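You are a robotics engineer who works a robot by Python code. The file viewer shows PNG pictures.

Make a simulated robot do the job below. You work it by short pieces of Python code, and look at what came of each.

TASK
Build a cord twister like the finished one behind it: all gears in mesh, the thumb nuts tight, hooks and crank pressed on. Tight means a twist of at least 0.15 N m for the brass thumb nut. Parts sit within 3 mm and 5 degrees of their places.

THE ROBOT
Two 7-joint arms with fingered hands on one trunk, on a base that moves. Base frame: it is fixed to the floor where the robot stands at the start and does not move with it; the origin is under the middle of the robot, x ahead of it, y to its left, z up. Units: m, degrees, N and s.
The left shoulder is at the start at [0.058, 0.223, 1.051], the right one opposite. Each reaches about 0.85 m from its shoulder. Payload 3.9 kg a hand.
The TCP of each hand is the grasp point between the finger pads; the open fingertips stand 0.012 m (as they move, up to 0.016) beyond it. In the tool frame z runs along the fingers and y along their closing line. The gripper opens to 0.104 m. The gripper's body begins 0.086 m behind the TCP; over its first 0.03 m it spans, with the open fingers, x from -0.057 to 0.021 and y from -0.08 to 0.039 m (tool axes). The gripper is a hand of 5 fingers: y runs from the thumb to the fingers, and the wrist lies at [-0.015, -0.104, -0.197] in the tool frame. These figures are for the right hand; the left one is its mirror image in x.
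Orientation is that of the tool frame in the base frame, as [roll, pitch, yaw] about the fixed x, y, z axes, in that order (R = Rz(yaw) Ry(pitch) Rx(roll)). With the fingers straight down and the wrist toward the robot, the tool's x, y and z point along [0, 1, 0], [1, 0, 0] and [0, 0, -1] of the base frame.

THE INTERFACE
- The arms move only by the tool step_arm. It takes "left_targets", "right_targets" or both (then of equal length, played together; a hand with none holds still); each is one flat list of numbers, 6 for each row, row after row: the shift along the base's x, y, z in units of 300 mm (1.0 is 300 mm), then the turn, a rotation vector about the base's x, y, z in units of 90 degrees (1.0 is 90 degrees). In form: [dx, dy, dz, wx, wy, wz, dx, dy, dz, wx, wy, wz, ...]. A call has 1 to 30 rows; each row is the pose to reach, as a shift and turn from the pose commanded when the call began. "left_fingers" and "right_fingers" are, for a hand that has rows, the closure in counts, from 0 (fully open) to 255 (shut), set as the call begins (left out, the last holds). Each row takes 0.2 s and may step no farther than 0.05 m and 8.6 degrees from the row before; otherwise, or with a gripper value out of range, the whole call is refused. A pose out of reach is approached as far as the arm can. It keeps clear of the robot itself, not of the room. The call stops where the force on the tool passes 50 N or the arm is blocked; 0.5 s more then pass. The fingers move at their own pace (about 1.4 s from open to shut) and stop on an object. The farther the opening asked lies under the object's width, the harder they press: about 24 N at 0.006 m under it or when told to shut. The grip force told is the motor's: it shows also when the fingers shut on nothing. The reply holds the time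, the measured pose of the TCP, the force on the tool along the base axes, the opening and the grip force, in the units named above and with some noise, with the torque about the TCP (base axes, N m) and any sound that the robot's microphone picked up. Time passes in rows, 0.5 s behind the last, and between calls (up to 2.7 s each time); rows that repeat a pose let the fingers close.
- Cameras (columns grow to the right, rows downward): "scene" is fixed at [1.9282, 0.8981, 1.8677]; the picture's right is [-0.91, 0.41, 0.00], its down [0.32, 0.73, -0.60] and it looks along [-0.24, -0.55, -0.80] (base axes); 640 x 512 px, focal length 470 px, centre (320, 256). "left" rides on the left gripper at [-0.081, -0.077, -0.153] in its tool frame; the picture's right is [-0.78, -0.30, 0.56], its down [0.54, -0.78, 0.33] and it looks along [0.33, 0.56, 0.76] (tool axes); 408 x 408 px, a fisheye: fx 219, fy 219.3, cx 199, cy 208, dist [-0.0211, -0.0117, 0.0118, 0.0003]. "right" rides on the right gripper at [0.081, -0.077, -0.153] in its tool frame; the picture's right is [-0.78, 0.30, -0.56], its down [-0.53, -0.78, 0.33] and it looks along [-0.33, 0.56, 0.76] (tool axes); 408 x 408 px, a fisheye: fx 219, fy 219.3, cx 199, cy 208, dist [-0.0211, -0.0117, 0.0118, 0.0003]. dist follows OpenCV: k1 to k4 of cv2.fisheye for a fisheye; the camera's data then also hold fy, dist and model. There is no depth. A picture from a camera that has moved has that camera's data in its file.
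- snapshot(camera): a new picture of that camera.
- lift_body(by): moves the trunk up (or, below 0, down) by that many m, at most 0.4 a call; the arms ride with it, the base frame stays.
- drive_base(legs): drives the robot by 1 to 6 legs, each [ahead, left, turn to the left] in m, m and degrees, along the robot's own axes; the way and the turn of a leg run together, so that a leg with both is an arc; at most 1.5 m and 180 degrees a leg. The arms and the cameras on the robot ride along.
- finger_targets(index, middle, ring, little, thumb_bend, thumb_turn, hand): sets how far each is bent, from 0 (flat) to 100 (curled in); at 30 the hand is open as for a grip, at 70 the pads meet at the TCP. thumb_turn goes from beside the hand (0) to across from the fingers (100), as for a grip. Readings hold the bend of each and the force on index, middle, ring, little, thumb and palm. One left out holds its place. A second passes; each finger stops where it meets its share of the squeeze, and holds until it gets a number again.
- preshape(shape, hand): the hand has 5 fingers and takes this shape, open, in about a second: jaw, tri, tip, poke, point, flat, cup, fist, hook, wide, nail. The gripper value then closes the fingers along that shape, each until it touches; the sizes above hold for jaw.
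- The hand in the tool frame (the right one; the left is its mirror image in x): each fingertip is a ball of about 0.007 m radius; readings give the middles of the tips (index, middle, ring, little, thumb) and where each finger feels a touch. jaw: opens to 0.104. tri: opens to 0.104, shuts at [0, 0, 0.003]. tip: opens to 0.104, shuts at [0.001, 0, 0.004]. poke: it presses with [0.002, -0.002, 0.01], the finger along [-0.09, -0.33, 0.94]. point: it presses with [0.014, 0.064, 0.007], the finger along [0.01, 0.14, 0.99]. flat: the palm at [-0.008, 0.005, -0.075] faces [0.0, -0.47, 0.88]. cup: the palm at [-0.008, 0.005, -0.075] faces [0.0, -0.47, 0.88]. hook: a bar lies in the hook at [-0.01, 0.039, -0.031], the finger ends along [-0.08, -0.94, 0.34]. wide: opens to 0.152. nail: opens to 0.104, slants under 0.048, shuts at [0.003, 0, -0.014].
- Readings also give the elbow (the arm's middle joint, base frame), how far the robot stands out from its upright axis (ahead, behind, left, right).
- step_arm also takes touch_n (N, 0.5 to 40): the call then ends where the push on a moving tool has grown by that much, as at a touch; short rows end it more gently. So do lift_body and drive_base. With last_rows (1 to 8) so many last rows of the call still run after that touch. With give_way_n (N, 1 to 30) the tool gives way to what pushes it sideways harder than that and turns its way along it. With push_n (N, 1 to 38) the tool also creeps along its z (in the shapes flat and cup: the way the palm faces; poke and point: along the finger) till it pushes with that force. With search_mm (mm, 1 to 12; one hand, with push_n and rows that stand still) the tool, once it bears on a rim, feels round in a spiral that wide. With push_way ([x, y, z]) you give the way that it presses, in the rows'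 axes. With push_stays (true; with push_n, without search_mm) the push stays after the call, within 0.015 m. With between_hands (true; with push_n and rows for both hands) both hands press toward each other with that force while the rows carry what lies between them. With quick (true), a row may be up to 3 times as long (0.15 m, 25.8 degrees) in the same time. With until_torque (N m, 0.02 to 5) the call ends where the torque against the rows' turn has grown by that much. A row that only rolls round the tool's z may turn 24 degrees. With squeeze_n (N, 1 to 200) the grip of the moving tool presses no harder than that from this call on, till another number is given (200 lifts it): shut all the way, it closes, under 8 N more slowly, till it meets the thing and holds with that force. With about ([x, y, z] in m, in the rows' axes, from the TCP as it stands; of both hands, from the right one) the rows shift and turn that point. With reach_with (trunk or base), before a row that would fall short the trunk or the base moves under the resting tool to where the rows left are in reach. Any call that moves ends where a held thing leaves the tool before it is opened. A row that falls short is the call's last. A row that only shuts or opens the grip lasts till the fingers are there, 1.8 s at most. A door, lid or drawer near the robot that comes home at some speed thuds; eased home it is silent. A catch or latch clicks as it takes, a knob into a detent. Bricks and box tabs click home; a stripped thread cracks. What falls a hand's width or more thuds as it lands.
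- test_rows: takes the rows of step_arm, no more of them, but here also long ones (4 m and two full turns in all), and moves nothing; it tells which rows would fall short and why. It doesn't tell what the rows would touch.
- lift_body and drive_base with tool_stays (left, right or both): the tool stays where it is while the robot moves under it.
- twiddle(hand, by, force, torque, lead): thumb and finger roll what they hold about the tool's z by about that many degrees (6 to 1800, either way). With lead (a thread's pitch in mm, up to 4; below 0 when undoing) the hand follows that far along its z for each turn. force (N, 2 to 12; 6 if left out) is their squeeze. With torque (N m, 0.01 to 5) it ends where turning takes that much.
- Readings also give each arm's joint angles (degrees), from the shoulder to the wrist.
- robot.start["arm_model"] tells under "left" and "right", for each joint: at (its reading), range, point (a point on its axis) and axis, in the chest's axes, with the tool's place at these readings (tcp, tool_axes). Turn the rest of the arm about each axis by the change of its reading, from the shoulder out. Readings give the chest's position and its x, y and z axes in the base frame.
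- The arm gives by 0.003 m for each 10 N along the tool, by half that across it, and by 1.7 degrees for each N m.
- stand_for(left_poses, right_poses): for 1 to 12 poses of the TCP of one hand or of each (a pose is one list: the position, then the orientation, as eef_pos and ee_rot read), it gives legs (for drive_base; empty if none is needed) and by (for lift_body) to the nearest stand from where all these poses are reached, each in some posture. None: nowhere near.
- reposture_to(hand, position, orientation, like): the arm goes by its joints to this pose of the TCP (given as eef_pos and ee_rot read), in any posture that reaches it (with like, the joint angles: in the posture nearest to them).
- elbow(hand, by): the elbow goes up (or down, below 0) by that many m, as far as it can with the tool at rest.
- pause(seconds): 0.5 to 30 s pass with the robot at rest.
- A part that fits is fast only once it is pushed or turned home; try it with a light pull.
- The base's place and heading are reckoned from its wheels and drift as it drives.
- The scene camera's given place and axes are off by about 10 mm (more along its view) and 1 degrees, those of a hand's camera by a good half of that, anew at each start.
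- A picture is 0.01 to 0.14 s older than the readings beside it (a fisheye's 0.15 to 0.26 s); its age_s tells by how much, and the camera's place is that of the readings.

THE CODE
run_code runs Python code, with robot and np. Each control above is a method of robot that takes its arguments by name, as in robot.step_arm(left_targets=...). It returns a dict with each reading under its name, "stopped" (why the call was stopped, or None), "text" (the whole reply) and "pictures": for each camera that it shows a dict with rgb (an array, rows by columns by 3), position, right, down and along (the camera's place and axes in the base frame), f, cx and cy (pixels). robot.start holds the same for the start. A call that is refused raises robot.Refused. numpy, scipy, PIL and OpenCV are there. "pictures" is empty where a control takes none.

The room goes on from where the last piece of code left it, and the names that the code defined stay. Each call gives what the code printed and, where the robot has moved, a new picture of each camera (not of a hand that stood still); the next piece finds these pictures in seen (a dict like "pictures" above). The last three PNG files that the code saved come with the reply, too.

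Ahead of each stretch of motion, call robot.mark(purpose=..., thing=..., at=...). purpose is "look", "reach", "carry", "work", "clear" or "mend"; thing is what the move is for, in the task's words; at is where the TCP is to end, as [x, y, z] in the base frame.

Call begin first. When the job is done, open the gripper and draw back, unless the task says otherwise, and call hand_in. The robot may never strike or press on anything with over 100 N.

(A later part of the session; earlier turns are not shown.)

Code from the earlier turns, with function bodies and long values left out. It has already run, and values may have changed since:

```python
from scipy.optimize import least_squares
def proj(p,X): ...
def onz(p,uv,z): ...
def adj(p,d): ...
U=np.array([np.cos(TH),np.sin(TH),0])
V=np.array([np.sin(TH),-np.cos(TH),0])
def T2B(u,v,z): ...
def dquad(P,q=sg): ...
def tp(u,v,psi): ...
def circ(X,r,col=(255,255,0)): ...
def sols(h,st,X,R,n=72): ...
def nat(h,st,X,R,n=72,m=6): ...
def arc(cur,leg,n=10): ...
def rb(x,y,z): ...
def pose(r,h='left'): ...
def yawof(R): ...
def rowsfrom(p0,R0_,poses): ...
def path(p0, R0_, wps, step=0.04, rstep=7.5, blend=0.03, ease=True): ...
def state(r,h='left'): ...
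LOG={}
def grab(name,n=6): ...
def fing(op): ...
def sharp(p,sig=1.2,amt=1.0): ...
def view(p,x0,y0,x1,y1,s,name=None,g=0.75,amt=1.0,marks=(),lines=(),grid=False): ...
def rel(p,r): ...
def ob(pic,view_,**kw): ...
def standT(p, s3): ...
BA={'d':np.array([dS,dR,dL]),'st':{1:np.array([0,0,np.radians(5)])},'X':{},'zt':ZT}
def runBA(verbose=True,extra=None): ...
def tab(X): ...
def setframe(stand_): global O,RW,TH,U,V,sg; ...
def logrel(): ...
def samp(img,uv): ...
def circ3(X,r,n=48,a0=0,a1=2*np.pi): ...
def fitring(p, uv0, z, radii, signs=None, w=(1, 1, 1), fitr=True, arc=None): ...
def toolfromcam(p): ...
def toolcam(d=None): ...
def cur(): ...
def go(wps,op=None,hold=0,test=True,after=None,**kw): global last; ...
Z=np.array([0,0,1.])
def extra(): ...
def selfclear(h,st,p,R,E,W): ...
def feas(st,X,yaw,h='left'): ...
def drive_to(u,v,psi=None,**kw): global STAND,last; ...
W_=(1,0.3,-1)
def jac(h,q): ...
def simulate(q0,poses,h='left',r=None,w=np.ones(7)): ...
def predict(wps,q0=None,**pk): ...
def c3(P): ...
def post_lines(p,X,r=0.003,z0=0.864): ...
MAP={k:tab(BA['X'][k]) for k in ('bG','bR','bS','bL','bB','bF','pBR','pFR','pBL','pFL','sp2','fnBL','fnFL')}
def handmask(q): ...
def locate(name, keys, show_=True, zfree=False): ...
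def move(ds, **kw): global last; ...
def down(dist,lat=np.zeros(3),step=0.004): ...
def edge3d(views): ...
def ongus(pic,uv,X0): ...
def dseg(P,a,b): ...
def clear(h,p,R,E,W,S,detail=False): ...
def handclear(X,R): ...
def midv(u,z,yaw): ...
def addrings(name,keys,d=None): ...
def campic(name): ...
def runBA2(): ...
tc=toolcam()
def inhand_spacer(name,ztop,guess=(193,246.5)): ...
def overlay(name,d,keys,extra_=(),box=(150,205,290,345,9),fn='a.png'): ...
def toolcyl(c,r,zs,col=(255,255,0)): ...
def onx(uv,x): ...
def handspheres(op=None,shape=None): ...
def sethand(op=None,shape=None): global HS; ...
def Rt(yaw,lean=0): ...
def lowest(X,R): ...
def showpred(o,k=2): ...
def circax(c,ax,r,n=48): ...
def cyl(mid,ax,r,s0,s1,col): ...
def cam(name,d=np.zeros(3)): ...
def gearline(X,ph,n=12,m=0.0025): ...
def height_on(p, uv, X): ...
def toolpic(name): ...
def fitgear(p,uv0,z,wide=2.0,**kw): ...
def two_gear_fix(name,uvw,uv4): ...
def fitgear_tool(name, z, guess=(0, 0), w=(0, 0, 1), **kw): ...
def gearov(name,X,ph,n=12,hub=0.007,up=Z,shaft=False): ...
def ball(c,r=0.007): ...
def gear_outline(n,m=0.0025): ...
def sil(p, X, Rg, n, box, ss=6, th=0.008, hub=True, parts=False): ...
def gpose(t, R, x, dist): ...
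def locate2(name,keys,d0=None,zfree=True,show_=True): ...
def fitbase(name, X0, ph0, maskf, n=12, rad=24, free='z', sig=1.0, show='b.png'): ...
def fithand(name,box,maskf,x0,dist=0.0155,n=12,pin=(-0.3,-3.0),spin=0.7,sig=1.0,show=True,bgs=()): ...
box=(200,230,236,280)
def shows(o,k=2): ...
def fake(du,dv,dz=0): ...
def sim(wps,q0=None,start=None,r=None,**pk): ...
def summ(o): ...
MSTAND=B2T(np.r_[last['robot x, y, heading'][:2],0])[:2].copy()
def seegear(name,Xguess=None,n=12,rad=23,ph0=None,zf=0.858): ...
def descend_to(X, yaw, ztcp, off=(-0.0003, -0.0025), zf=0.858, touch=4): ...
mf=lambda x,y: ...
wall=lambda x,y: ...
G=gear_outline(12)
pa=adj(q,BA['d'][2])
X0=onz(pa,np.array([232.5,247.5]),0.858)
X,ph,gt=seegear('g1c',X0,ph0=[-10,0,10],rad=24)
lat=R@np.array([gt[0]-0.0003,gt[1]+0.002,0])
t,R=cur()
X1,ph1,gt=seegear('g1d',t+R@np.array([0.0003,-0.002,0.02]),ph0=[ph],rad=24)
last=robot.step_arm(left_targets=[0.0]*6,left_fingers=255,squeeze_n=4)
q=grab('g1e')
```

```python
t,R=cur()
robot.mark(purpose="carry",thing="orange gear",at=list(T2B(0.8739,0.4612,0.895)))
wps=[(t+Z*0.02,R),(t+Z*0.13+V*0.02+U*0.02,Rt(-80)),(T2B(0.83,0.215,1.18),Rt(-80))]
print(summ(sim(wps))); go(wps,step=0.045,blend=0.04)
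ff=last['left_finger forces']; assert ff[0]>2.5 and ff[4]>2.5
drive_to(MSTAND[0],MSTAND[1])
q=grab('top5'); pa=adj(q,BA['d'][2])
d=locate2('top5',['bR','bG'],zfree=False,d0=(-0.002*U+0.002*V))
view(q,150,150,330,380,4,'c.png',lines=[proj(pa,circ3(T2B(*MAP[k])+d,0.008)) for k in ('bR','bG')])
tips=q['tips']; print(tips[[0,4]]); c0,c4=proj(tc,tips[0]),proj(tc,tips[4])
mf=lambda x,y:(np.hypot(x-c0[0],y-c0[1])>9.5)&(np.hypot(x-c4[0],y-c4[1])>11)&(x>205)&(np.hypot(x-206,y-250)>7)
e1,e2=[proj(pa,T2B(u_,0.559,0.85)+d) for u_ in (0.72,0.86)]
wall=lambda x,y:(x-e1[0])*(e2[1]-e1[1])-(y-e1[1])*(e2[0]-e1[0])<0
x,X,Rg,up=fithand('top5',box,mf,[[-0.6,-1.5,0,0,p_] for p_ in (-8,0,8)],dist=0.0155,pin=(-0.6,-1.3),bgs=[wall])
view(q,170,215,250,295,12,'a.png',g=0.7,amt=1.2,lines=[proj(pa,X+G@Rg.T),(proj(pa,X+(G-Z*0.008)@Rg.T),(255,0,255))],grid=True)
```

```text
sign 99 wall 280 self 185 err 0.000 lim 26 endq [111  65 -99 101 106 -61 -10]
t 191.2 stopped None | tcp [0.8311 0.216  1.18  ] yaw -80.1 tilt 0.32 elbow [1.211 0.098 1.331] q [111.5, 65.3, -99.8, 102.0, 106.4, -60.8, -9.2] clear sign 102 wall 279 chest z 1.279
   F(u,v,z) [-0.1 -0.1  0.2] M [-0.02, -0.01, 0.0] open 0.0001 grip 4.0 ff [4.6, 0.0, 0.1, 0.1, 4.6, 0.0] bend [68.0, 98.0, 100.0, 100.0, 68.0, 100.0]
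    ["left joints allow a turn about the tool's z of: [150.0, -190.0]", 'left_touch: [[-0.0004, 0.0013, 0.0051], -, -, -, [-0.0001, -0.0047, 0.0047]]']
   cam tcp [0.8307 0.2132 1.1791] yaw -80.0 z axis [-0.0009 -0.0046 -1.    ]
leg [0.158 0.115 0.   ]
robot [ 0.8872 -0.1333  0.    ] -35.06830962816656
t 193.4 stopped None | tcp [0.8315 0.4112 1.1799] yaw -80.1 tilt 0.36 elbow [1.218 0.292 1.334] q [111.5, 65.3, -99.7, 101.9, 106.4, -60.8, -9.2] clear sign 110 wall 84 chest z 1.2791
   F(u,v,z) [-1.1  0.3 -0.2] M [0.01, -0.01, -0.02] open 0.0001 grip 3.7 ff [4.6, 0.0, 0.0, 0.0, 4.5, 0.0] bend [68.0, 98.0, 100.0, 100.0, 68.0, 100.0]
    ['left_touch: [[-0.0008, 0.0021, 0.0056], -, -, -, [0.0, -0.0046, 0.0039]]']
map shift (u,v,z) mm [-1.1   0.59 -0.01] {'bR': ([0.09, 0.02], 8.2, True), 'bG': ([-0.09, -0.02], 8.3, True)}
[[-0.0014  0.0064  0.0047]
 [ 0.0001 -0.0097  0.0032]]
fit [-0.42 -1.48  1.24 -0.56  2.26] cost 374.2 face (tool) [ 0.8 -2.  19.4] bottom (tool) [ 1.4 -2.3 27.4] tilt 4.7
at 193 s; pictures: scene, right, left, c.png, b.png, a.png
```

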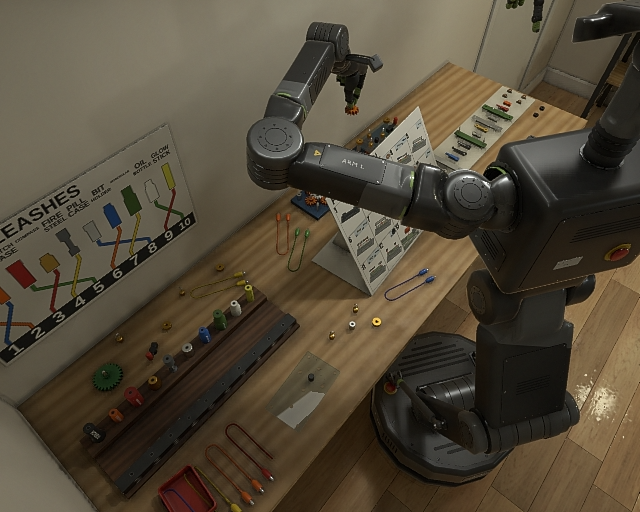

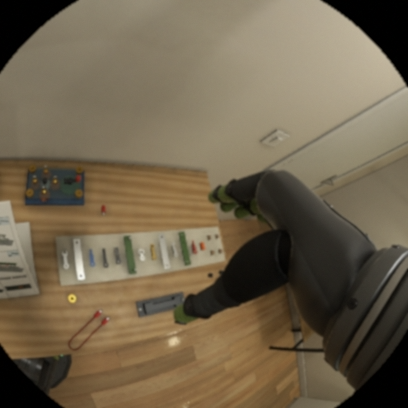

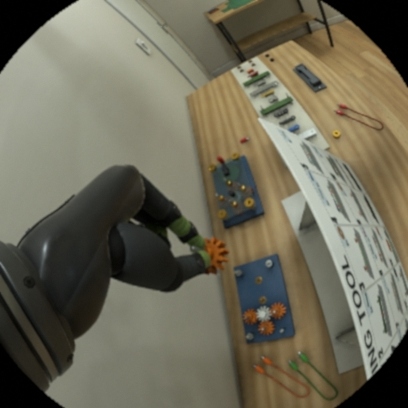

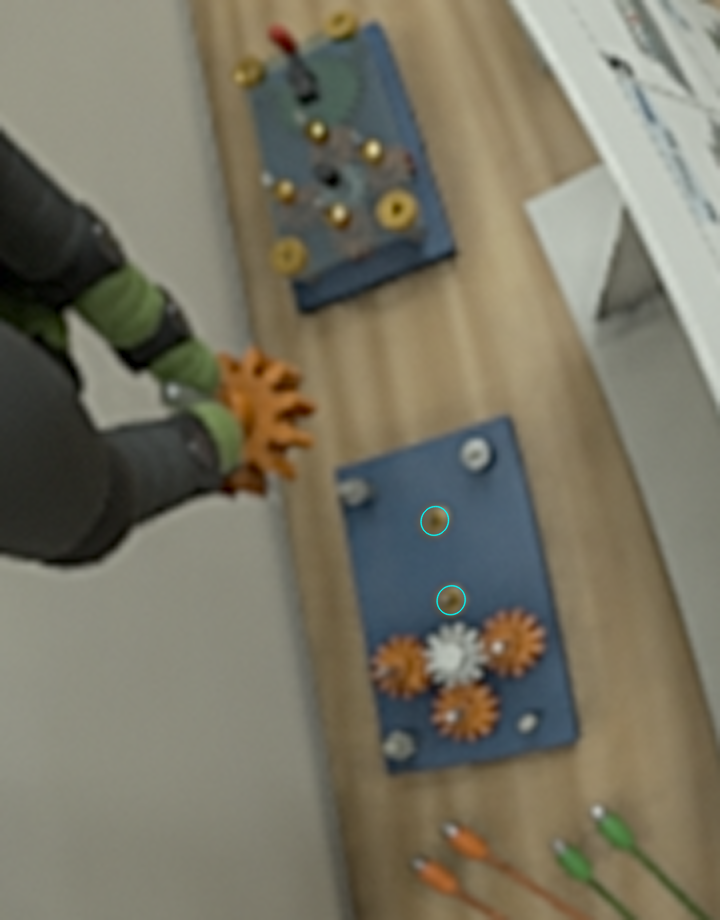

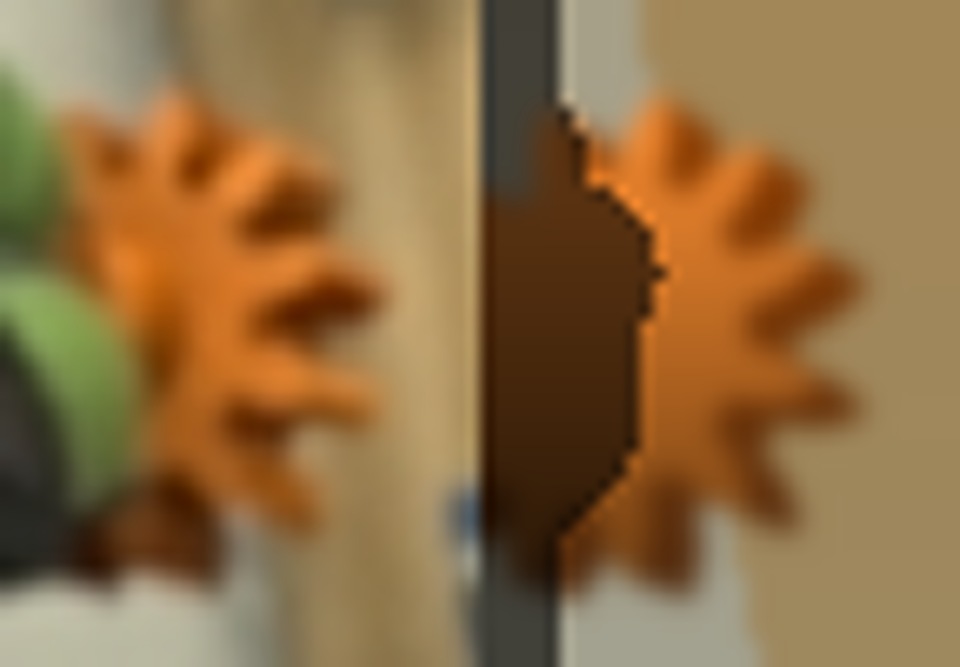

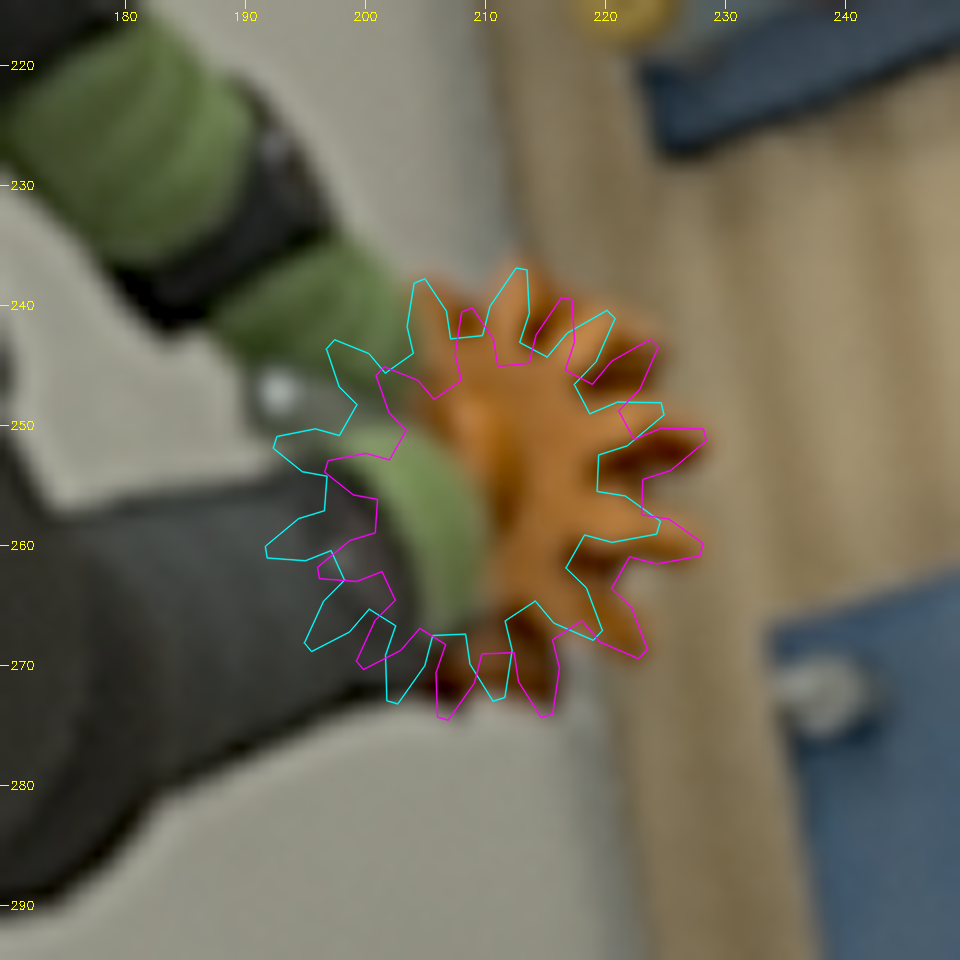

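```python
GB=np.array([0.0012,-0.0023,0.0272]); R2=Rt(-78.5)
tg=T2B(*MAP['bR'])+d*[1,1,0]-R2@(GB*[1,1,0]); tg[2]=0.932
wps=[(tg+Z*0.1-V*0.003,R2),(tg,R2)]
print(summ(sim(wps))); go(wps,step=0.045,blend=0.05)
q=grab('g1f'); pa=adj(q,BA['d'][2]); t,R=toolfromcam(q)
d=locate2('g1f',['bR','bG','spFR','spBR','spBL'],d0=d)
pt=R.T@(T2B(*MAP['bR'])+d-t); print('pin in tool',np.round(pt*1e3,1))
XG={k:T2B(*MAP[k][:2],0.8755)+d for k in ('bS','bF','bB','bL')}; CG={k:proj(pa,v_) for k,v_ in XG.items()}
_,phF=fitbase('g1f',XG['bF'],[5],lambda x,y:(np.hypot(x-CG['bS'][0],y-CG['bS'][1])>18)&(np.hypot(x-CG['bL'][0],y-CG['bL'][1])>20),rad=22,show=None)
_,phL=fitbase('g1f',XG['bL'],[5],lambda x,y:(np.hypot(x-CG['bS'][0],y-CG['bS'][1])>18)&(np.hypot(x-CG['bF'][0],y-CG['bF'][1])>19)&(np.hypot(x-CG['bB'][0],y-CG['bB'][1])>21),rad=22,show=None)
view(q,160,200,300,350,6,'a.png',g=0.7,amt=1.2,grid=True,lines=[proj(pa,circ3(T2B(*MAP[k])+d,0.008)) for k in ('bR','bG')]+[proj(pa,gearline(XG['bS'],9)),proj(pa,gearline(XG['bF'],phF)),proj(pa,gearline(XG['bL'],phL))])
```

```text
sign 38 wall 34 self 269 err 0.000 lim 39 endq [  83   64 -108   88  108  -32  -32]
t 195.3 stopped None | tcp [0.8701 0.4596 0.9362] yaw -78.5 tilt 0.30 elbow [1.211 0.3   1.257] q [83.4, 64.4, -107.6, 89.3, 106.7, -31.8, -30.7] clear sign 40 wall 36 chest z 1.2799
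   F(u,v,z) [-0.5 -0.3  0.2] M [0.0, 0.0, -0.01] open 0.0 grip 2.7 ff [4.1, 0.0, 0.1, 0.0, 4.2, 0.1] bend [68.0, 97.0, 99.0, 100.0, 69.0, 100.0]
    ["left joints allow a turn about the tool's z of: [140.0, 0.0]", 'left_touch: [[-0.0009, 0.0023, 0.0059], -, -, -, [0.0003, -0.0058, 0.0039]]']
   cam tcp [0.8692 0.4583 0.9349] yaw -78.5 z axis [ 0.0029 -0.0023 -1.    ]
map shift (u,v,z) mm [-2.54 -0.64  1.12] {'bR': ([-0.38, -0.04], 8.2, True), 'bG': ([-0.2, 0.02], 8.1, True), 'spFR': ([0.51, 0.01], 7.0, True), 'spBR': ([0.76, 0.03], 7.7, False), 'spBL': ([0.16, 0.01], 7.2, True)}
pin in tool [ 2.5 -1.8 68.6]
fit z [ 0.36 -0.15  4.86] cost 174.9
fit z [0.69 0.04 4.45] cost 99.2
at 195 s; pictures: scene, left, a.png
```

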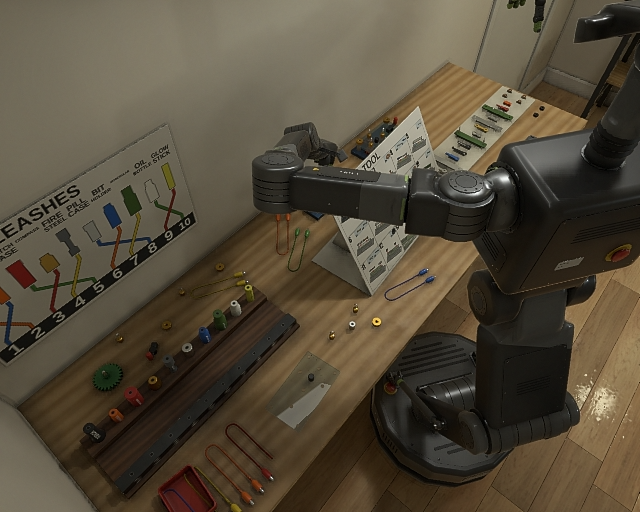

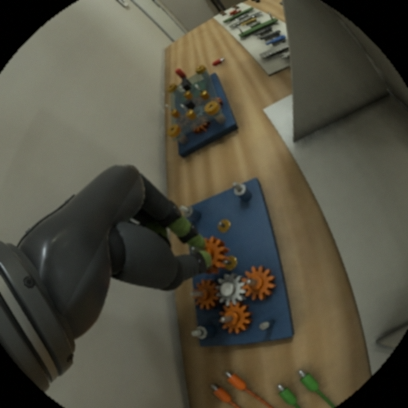

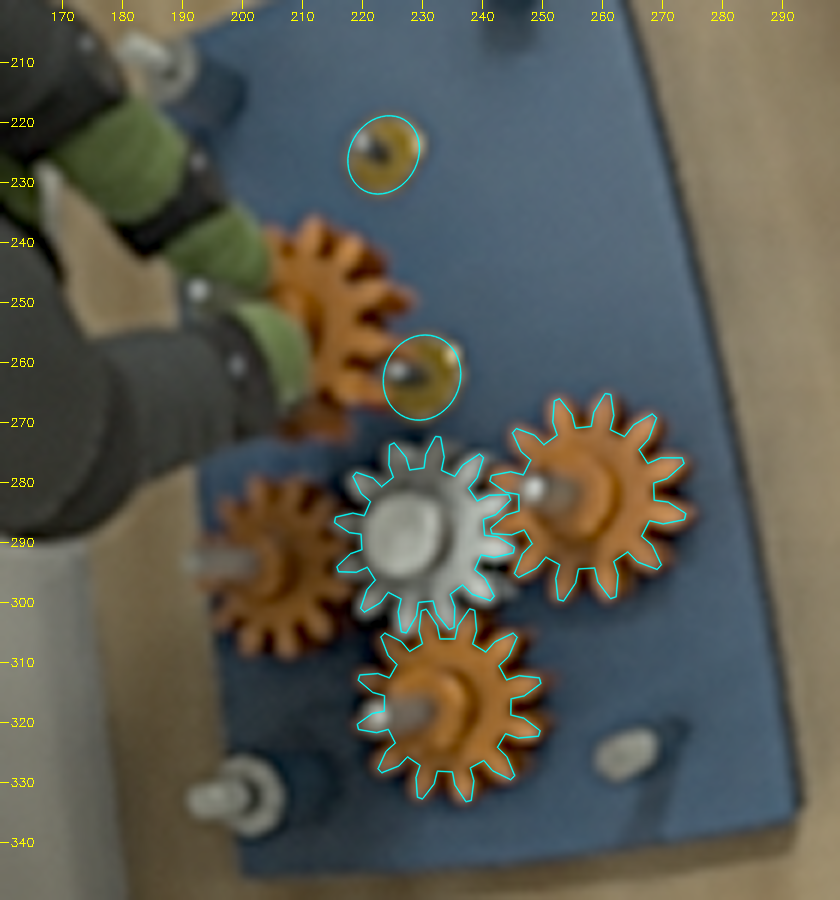

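```python
t,R=cur()
lat=R@np.array([0.001,0.0003,0]); lat[2]=0; dz=pt[2]-0.0435
move([lat*0.6-Z*dz*0.27,lat-Z*dz*0.7,lat-Z*dz],touch_n=3)
def gearobs(name,d,keys,ph):
    # pixel places of seated gears, as extra landmarks
    pa=adj(LOG[name],BA['d'][2]); XG={k:T2B(*MAP[k][:2],0.876)+d for k in ('bS','bF','bB','bL','bR')}; CG={k:proj(pa,v_) for k,v_ in XG.items()}; out=[]
    for k in keys:
        def mk(x,y):
            m=np.hypot(x-210,y-255)>23
            for j in ('bS','bF','bB','bL'):
                if j!=k: m&=np.hypot(x-CG[j][0],y-CG[j][1])>(19 if j=='bS' or k=='bS' else 21)
            return m
        X,p_=fitbase(name,XG[k],[ph[k]],mk,rad=23,free='xy',show=None); out.append((k,XG[k]-d,proj(pa,X)))
    return out
def locate3(name,keys,gk,d0,ph={'bF':4.8,'bL':4.5,'bS':9,'bB':4,'bR':4}):
    pa=adj(LOG[name],BA['d'][2]); d=locate2(name,keys,d0=d0,show_=False); obs=gearobs(name,d,gk,ph)
    for k in keys:
        X=T2B(*MAP[k]); uv0=proj(pa,X+d)
        if k[0]=='b': uv,_,rr=fitring(pa,uv0,X[2],[0.008],[-1],w=W_); ok=abs(rr[0]-0.0082)<0.0007
        else: uv,_,rr=fitring(pa,uv0,X[2],[0.007,0.003],[-1,1]); ok=abs(rr[0]-0.007)<0.0005
        if ok: obs.append((k,X,uv))
    d=least_squares(lambda d:np.r_[np.concatenate([(proj(pa,X+d)-uv)/0.2 for k,X,uv in obs]),d[2]/0.002],d,loss='soft_l1',x_scale=1e-3).x
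    print('map shift',np.round([d@U*1e3,d@V*1e3,d[2]*1e3],2),{k:np.round(proj(pa,X+d)-uv,2).tolist() for k,X,uv in obs}); return d
for k in ('BL','BR','FR'): MAP['sp'+k][2]=0.883
q=grab('g1g'); pa=adj(q,BA['d'][2]); t,R=toolfromcam(q)
d=locate3('g1g',['bG','spFR','spBL'],['bF','bL'],d*[1,1,0])
pt=R.T@(T2B(*MAP['bR'])+d-t); print('pin in tool',np.round(pt*1e3,1))
view(q,150,190,290,340,6,'a.png',g=0.7,amt=1.2,grid=True)
```

```text
t 196.8 stopped None | tcp [0.8697 0.4609 0.91  ] yaw -78.5 tilt 0.30 elbow [1.203 0.304 1.245] q [79.5, 62.8, -106.8, 86.6, 108.0, -29.4, -33.5] clear sign 53 wall 34 chest z 1.2799
   F(u,v,z) [-0.1  0.5  0.2] M [0.0, -0.01, 0.02] open 0.0 grip 3.4 ff [4.2, 0.1, 0.1, 0.0, 4.1, 0.1] bend [68.0, 97.0, 99.0, 100.0, 68.0, 100.0]
    ["left joints allow a turn about the tool's z of: [140.0, 0.0]", 'left_touch: [[-0.0013, 0.0022, 0.0044], -, -, -, [0.0, -0.0057, 0.004]]']
   cam tcp [0.8685 0.46   0.9094] dz read -26.2
fit xy [0.38 0.23 4.35] cost 220.3
fit xy [0.19 0.32 3.8 ] cost 138.3
map shift [-3.45  0.22 -1.  ] {'bF': [0.07, -0.3], 'bL': [0.17, -0.06], 'bG': [-0.08, 0.18], 'spFR': [-0.01, 0.02], 'spBL': [-0.23, 0.14]}
pin in tool [ 1.6 -1.8 45.2]
at 197 s; pictures: scene, left, a.png
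```

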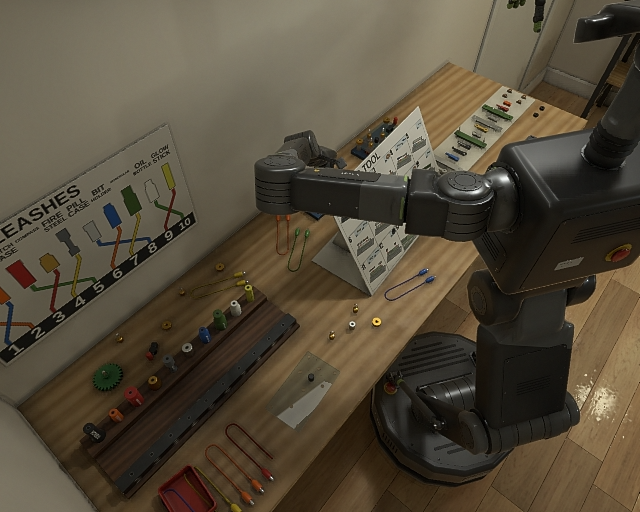

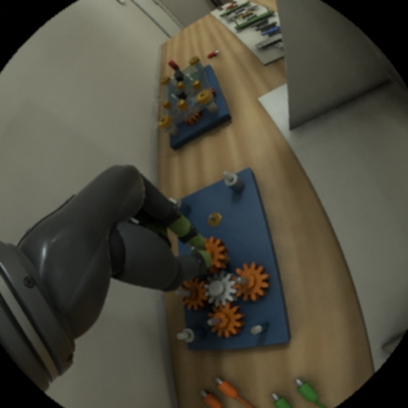

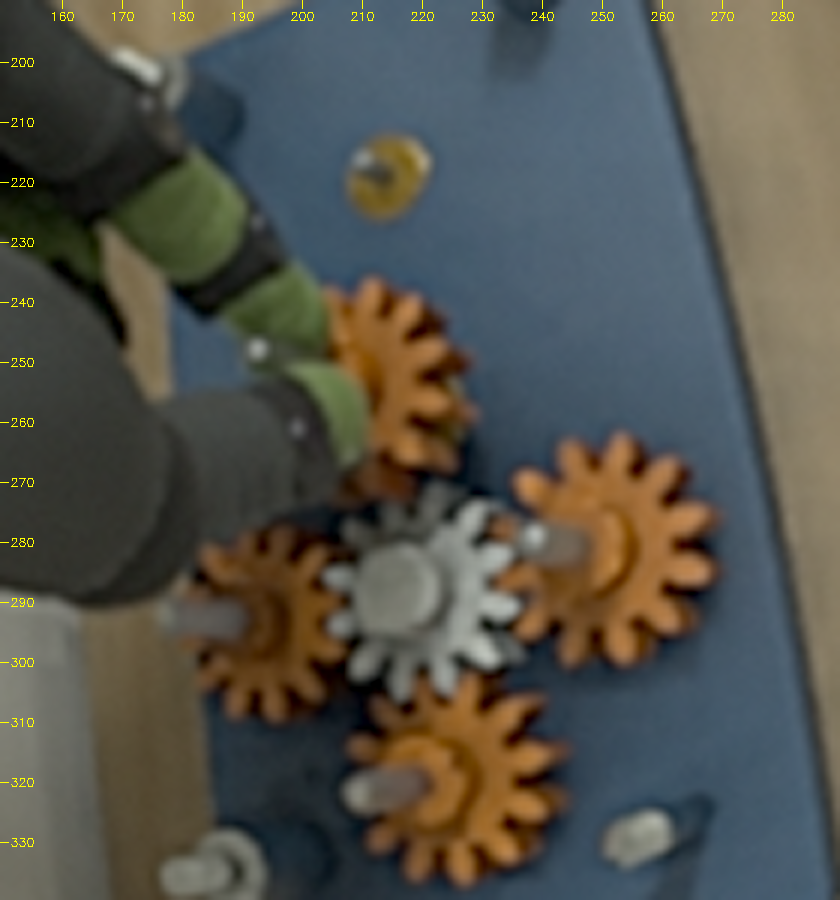

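```python
t,R=cur()
lat=R@np.array([0.0002,0.0003,0]); lat[2]=0
move(down(0.020,lat,0.003),touch_n=2.5)
q=grab('g1h'); pa=adj(q,BA['d'][2]); t,R=toolfromcam(q)
d=locate3('g1h',['bG','spFR','spBL'],['bF','bL'],d*[1,1,0])
pt=R.T@(T2B(*MAP['bR'])+d-t); print('pin in tool',np.round(pt*1e3,1))
view(q,150,190,290,340,6,'a.png',g=0.7,amt=1.2,grid=True,lines=[proj(pa,gearline(T2B(*MAP['bR'][:2],0.876)+d,4))])
```

```text
t 198.7 stopped stopped in row 7 (left hand): the force on the tool changed by as much as was asked; the commanded pose now lies on the row's line, as far along as the tool got | tcp [0.8691 0.4616 0.8975] yaw -78.5 tilt 0.20 elbow [1.198 0.301 1.239] q [77.2, 61.9, -106.1, 85.2, 108.5, -28.2, -34.8] clear sign 59 wall 34 chest z 1.2799
   F(u,v,z) [ 1.  -0.2 -0.2] M [-0.07, 0.0, 0.02] open 0.0 grip 2.9 ff [3.6, 0.0, 0.1, 0.0, 4.3, 0.0] bend [68.0, 97.0, 99.0, 100.0, 70.0, 100.0]
    ["left joints allow a turn about the tool's z of: [130.0, 0.0]", "stopped in row 7 (left hand): the force on the tool changed by as much as was asked; the commanded pose now lies on the row's line, as far along as the tool got", 'left_touch: [[0.0001, 0.0013, 0.0045], -, -, -, [-0.0003, -0.0049, 0.0036]]']
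   cam tcp [0.8694 0.4604 0.8947] dz read -12.5
fit xy [0.06 0.06 4.31] cost 232.7
fit xy [-0.03  0.16  4.01] cost 142.0
map shift [-2.26  1.03 -0.26] {'bF': [-0.0, -0.07], 'bL': [0.12, 0.03], 'bG': [-0.05, 0.12], 'spFR': [0.03, -0.03], 'spBL': [-0.11, -0.03]}
pin in tool [ 2.2 -1.9 29.7]
at 199 s; pictures: scene, left, a.png
```

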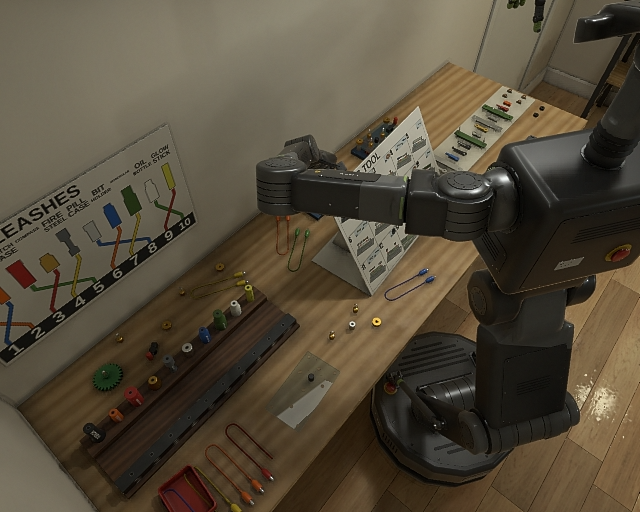

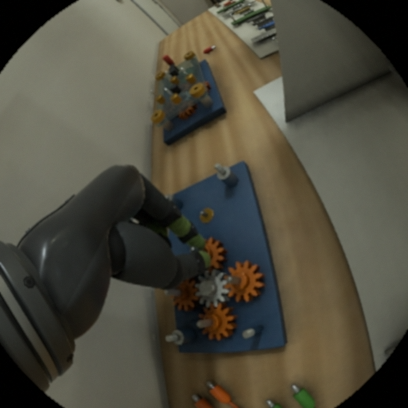

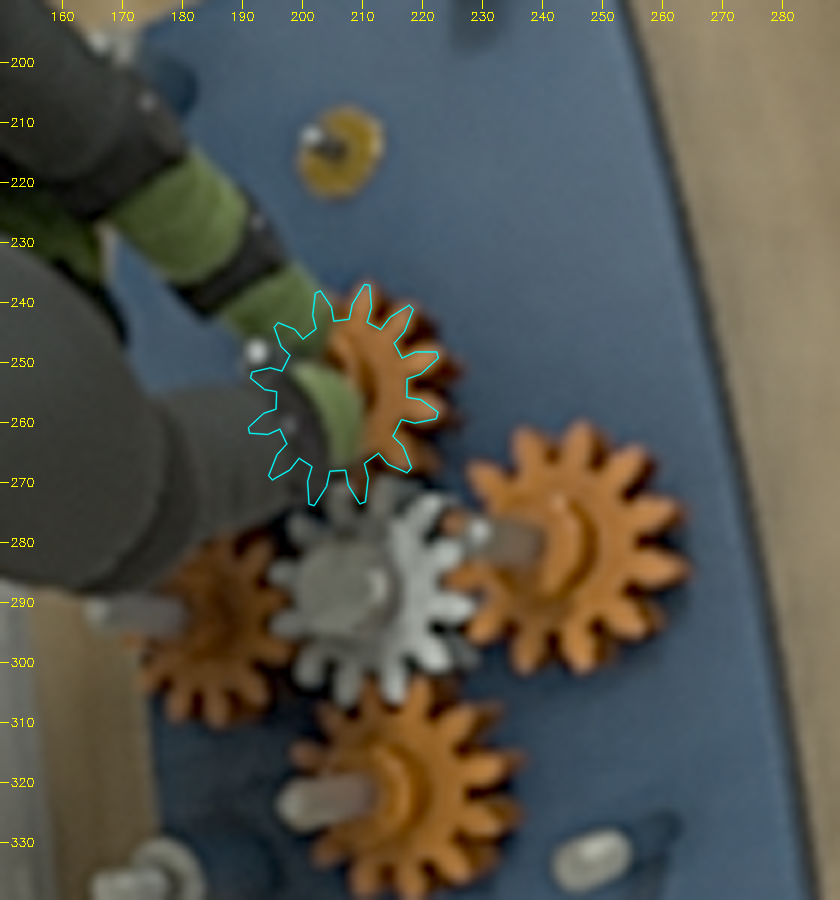

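```python
t,R=cur(); t1=t+Z*0.06
o0=sim([(t1,R)])
for du in (0.1,0.15,0.2,0.25):
  for yw in (0,25,45):
    s0=t1+du*U; r_=fake(du,0)
    wps=[(T2B(1.35,0.46,0.97),Rt((yw-78)/2)),(T2B(1.63,0.465,0.93),Rt(yw)),(T2B(1.63,0.465,0.878),Rt(yw))]
    o1=sim(wps,q0=o0[-1][0],start=(s0,R),r=r_)
    wps=[(T2B(1.63,0.465,0.96),Rt(yw)),(T2B(1.15,0.46,0.96),Rt(-70)),(T2B(0.8284,0.4606,0.945),Rt(-80)),(T2B(0.8284,0.4606,0.895),Rt(-80))]
    o2=sim(wps,q0=o1[-1][0],start=(T2B(1.63,0.465,0.878),Rt(yw)),r=r_)
    print(du,yw,'|',summ(o1),'|',summ(o2))
```

```text
0.1 0 | sign 42 wall 35 self 300 err 0.028 lim 0 endq [ 160  112 -147   18  106  -50  -60] | sign 39 wall 35 self 276 err 0.000 lim 2 endq [  90   35 -129   70  133  -20  -38]
0.1 25 | sign 40 wall 35 self 298 err 0.084 lim 0 endq [ 119  107 -147   46  112  -23   -4] | sign 39 wall 35 self 280 err 0.000 lim 5 endq [  84   38 -117   70  116  -25  -29]
0.1 45 | sign 38 wall 35 self 295 err 0.006 lim 0 endq [  93   97 -147   52   91  -18   55] | sign 39 wall 35 self 280 err 0.000 lim 12 endq [  82   39 -112   70  111  -27  -27]
0.15 0 | sign 48 wall 35 self 299 err 0.002 lim 0 endq [ 121  110 -147   48  129  -31  -45] | sign 39 wall 35 self 263 err 0.000 lim 8 endq [  78   31 -105   61  108  -31  -25]
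0.15 25 | sign 47 wall 35 self 296 err 0.000 lim 8 endq [  96  105 -139   62   91  -16   29] | sign 39 wall 35 self 263 err 0.000 lim 16 endq [  79   31 -108   61  110  -30  -26]
0.15 45 | sign 46 wall 35 self 293 err 0.000 lim 8 endq [ 100  104 -139   66   60  -30   74] | sign 39 wall 35 self 263 err 0.000 lim 16 endq [  79   31 -107   61  109  -30  -26]
0.2 0 | sign 73 wall 35 self 297 err 0.000 lim 7 endq [ 108  111 -140   64  117  -23  -26] | sign 39 wall 35 self 242 err 0.000 lim 15 endq [  75   22 -100   49  107  -35  -28]
0.2 25 | sign 71 wall 35 self 293 err 0.000 lim 12 endq [  96  108 -135   74   62  -23   56] | sign 39 wall 35 self 242 err 0.000 lim 19 endq [  76   22 -101   49  108  -34  -28]
0.2 45 | sign 69 wall 35 self 291 err 0.000 lim 12 endq [  97  105 -135   76   49  -37   86] | sign 39 wall 35 self 242 err 0.000 lim 18 endq [  76   22 -101   49  108  -35  -28]
0.25 0 | sign 111 wall 35 self 295 err 0.000 lim 13 endq [  95  108 -134   75  100  -15   -1] | sign 18 wall 35 self 214 err 0.000 lim 20 endq [ 73   9 -94  30 110 -40 -36]
0.25 25 | sign 108 wall 35 self 291 err 0.000 lim 14 endq [  96  108 -133   83   47  -29   71] | sign 18 wall 35 self 214 err 0.000 lim 20 endq [ 73   9 -94  30 110 -40 -36]
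0.25 45 | sign 105 wall 35 self 289 err 0.000 lim 16 endq [  92  103 -131   85   43  -43   97] | sign 18 wall 35 self 214 err 0.000 lim 21 endq [ 73   9 -95  30 110 -40 -36]
at 199 s; pictures: none, as the robot has not moved
```

```python
t,R=cur()
robot.mark(purpose="clear",thing="orange gear",at=list(t+Z*0.06))
move([np.zeros(3),np.zeros(3),Z*0.008,Z*0.025,Z*0.05,Z*0.06],op=0.019)
q=grab('g1i'); pa=adj(q,BA['d'][2])
d=locate3('g1i',['bG','spFR','spBL'],['bF','bL'],d*[1,1,0])
XG={k:T2B(*MAP[k][:2],0.876)+d for k in ('bS','bF','bB','bL','bR')}; CG={k:proj(pa,v_) for k,v_ in XG.items()}
_,phR=fitbase('g1i',XG['bR'],[4],lambda x,y:(np.hypot(x-CG['bS'][0],y-CG['bS'][1])>17)&(np.hypot(x-CG['bF'][0],y-CG['bF'][1])>19)&(np.hypot(x-CG['bB'][0],y-CG['bB'][1])>19),rad=21,show=None)
view(q,180,210,300,340,7,'c.png',g=0.7,amt=1.2,grid=True)
robot.mark(purpose="reach",thing="green gear",at=list(T2B(1.63,0.465,0.878)))
M2=MSTAND+np.array([0.18,0])
drive_to(*M2)
wps=[(T2B(1.33,0.46,0.975),Rt(-28)),(T2B(1.62,0.46,0.95),Rt(22))]
print(summ(sim(wps))); go(wps,step=0.048,blend=0.05)
q=grab('gg0'); view(q,0,0,408,408,2.4,'a.png')
```

```text
t 201.2 stopped None | tcp [0.8697 0.462  0.958 ] yaw -78.5 tilt 0.32 elbow [1.212 0.297 1.257] q [83.9, 65.7, -104.1, 90.6, 104.9, -35.7, -28.7] clear sign 39 wall 33 chest z 1.2799
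   F(u,v,z) [1.  0.3 0. ] M [0.0, 0.0, 0.0] open 0.0203 grip 0.2 ff [0.0, 0.0, 0.0, 0.0, 0.0, 0.0] bend [62.0, 93.0, 95.0, 96.0, 63.0, 100.0]
    ["left joints allow a turn about the tool's z of: [140.0, -10.0]"]
   cam tcp [0.8698 0.4627 0.958 ] dz read 60.5
fit xy [ 0.32 -0.1   4.74] cost 209.0
fit xy [0.34 0.   4.33] cost 126.2
map shift [-2.29  2.02  1.95] {'bF': [-0.06, -0.11], 'bL': [0.01, -0.11], 'bG': [0.11, 0.14], 'spFR': [0.3, 0.02], 'spBL': [-0.71, 0.07]}
fit z [-0.2  -0.16  6.17] cost 103.6
leg [-0.099  0.151  0.   ]
robot [ 1.0721 -0.1233  0.    ] -35.56830962816656
t 203.3 stopped None | tcp [1.0487 0.4705 0.9581] yaw -78.7 tilt 0.28 elbow [1.393 0.307 1.256] q [84.0, 65.5, -104.2, 90.6, 104.7, -35.7, -28.5] clear sign 64 wall 25 chest z 1.2803
   F(u,v,z) [ 0.1 -0.2  0.5] M [-0.01, 0.01, -0.02] open 0.0203 grip 0.2 ff [0.1, 0.0, 0.0, 0.1, 0.0, 0.1] bend [62.0, 93.0, 95.0, 96.0, 63.0, 100.0]
sign 64 wall 27 self 292 err 0.000 lim 29 endq [  89  117 -115   81   71  -32   37]
t 206.9 stopped None | tcp [1.6186 0.4606 0.9536] yaw 22.0 tilt 0.10 elbow [1.565 0.082 1.277] q [87.2, 117.0, -112.4, 81.6, 71.6, -32.5, 36.9] clear sign 310 wall 51 chest z 1.2767
   F(u,v,z) [-0.7  0.3  0.1] M [0.0, 0.02, -0.01] open 0.0203 grip 0.1 ff [0.0, 0.1, 0.0, 0.1, 0.0, 0.1] bend [62.0, 93.0, 95.0, 96.0, 63.0, 100.0]
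    ["left joints allow a turn about the tool's z of: [0.0, -130.0]"]
   cam tcp [1.6203 0.4591 0.953 ] yaw 22.1 z axis [-0.0026  0.0008 -1.    ]
at 207 s; pictures: scene, right, left, c.png, a.png
```

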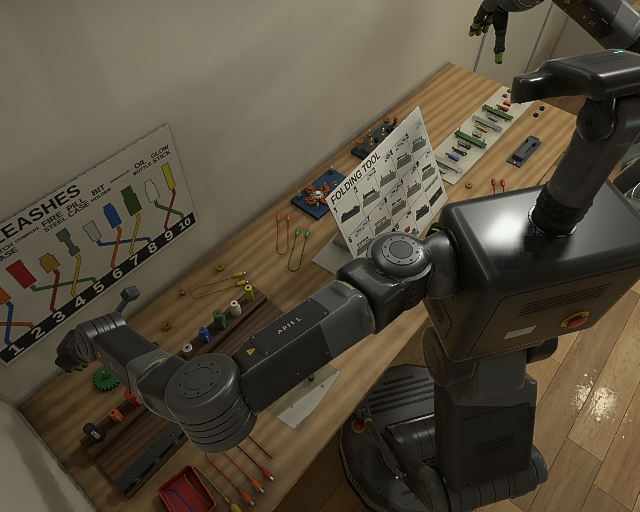

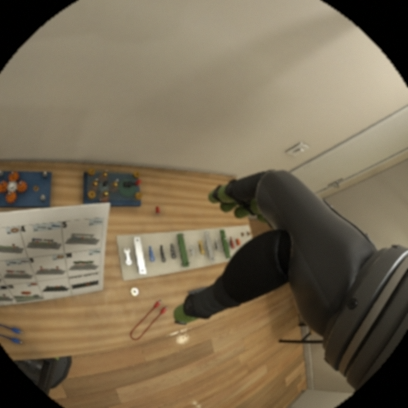

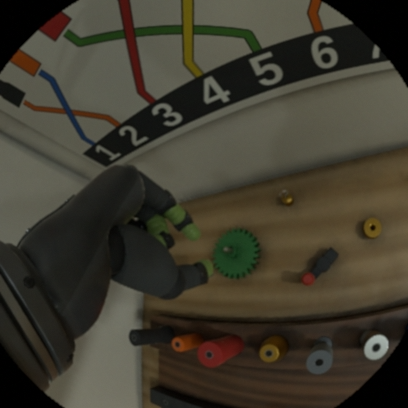

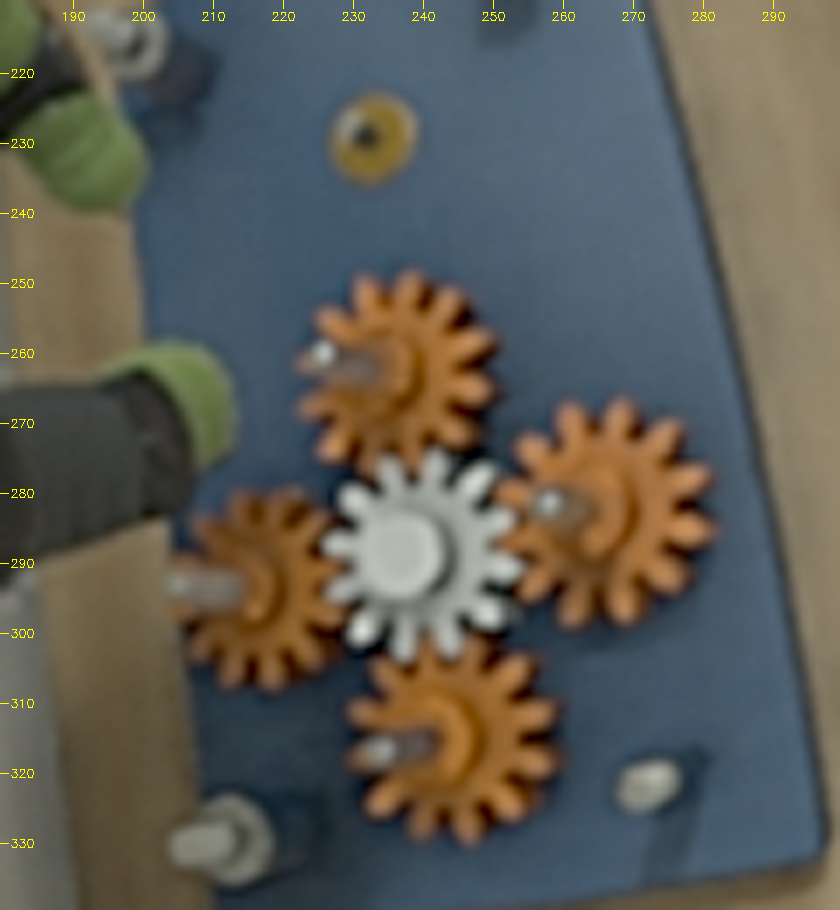

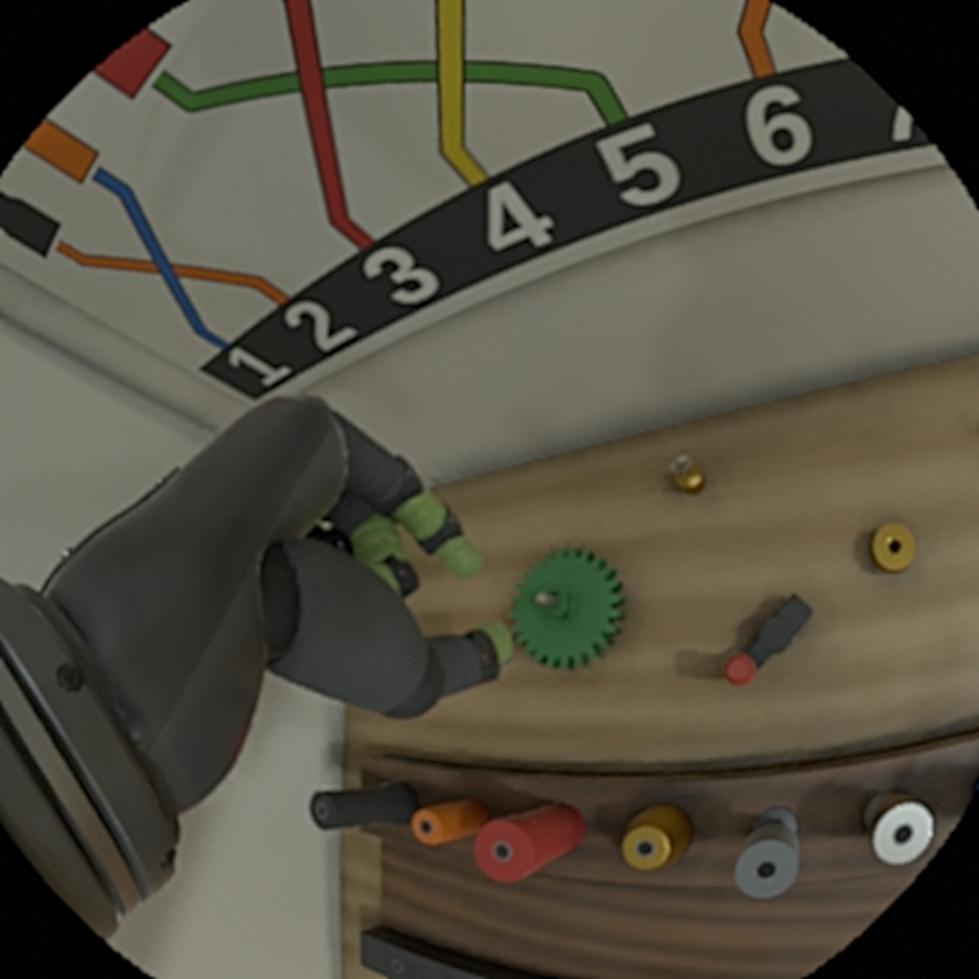

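```python
q=grab('gg0',12); pa=adj(q,BA['d'][2]); t,R=toolfromcam(q)
X0=onz(pa,np.array([236,253.5]),0.858)
X,ph,gt=seegear('gg0',X0,n=24,rad=30,ph0=[-5,0,5])
q=LOG['gg0']
view(q,270,180,390,300,8,'c.png',g=0.6,amt=1.5,grid=True)
view(q,200,220,270,290,13,'b.png',g=0.6,amt=1.5,grid=True)
```

```text
fit xy [2.49 1.7  1.53] cost 103.4
[1.6286 0.4729 0.8577] phase 1.5 tool [ 2.4 16.1 95.3]
at 207 s; pictures: a.png, c.png, b.png
```

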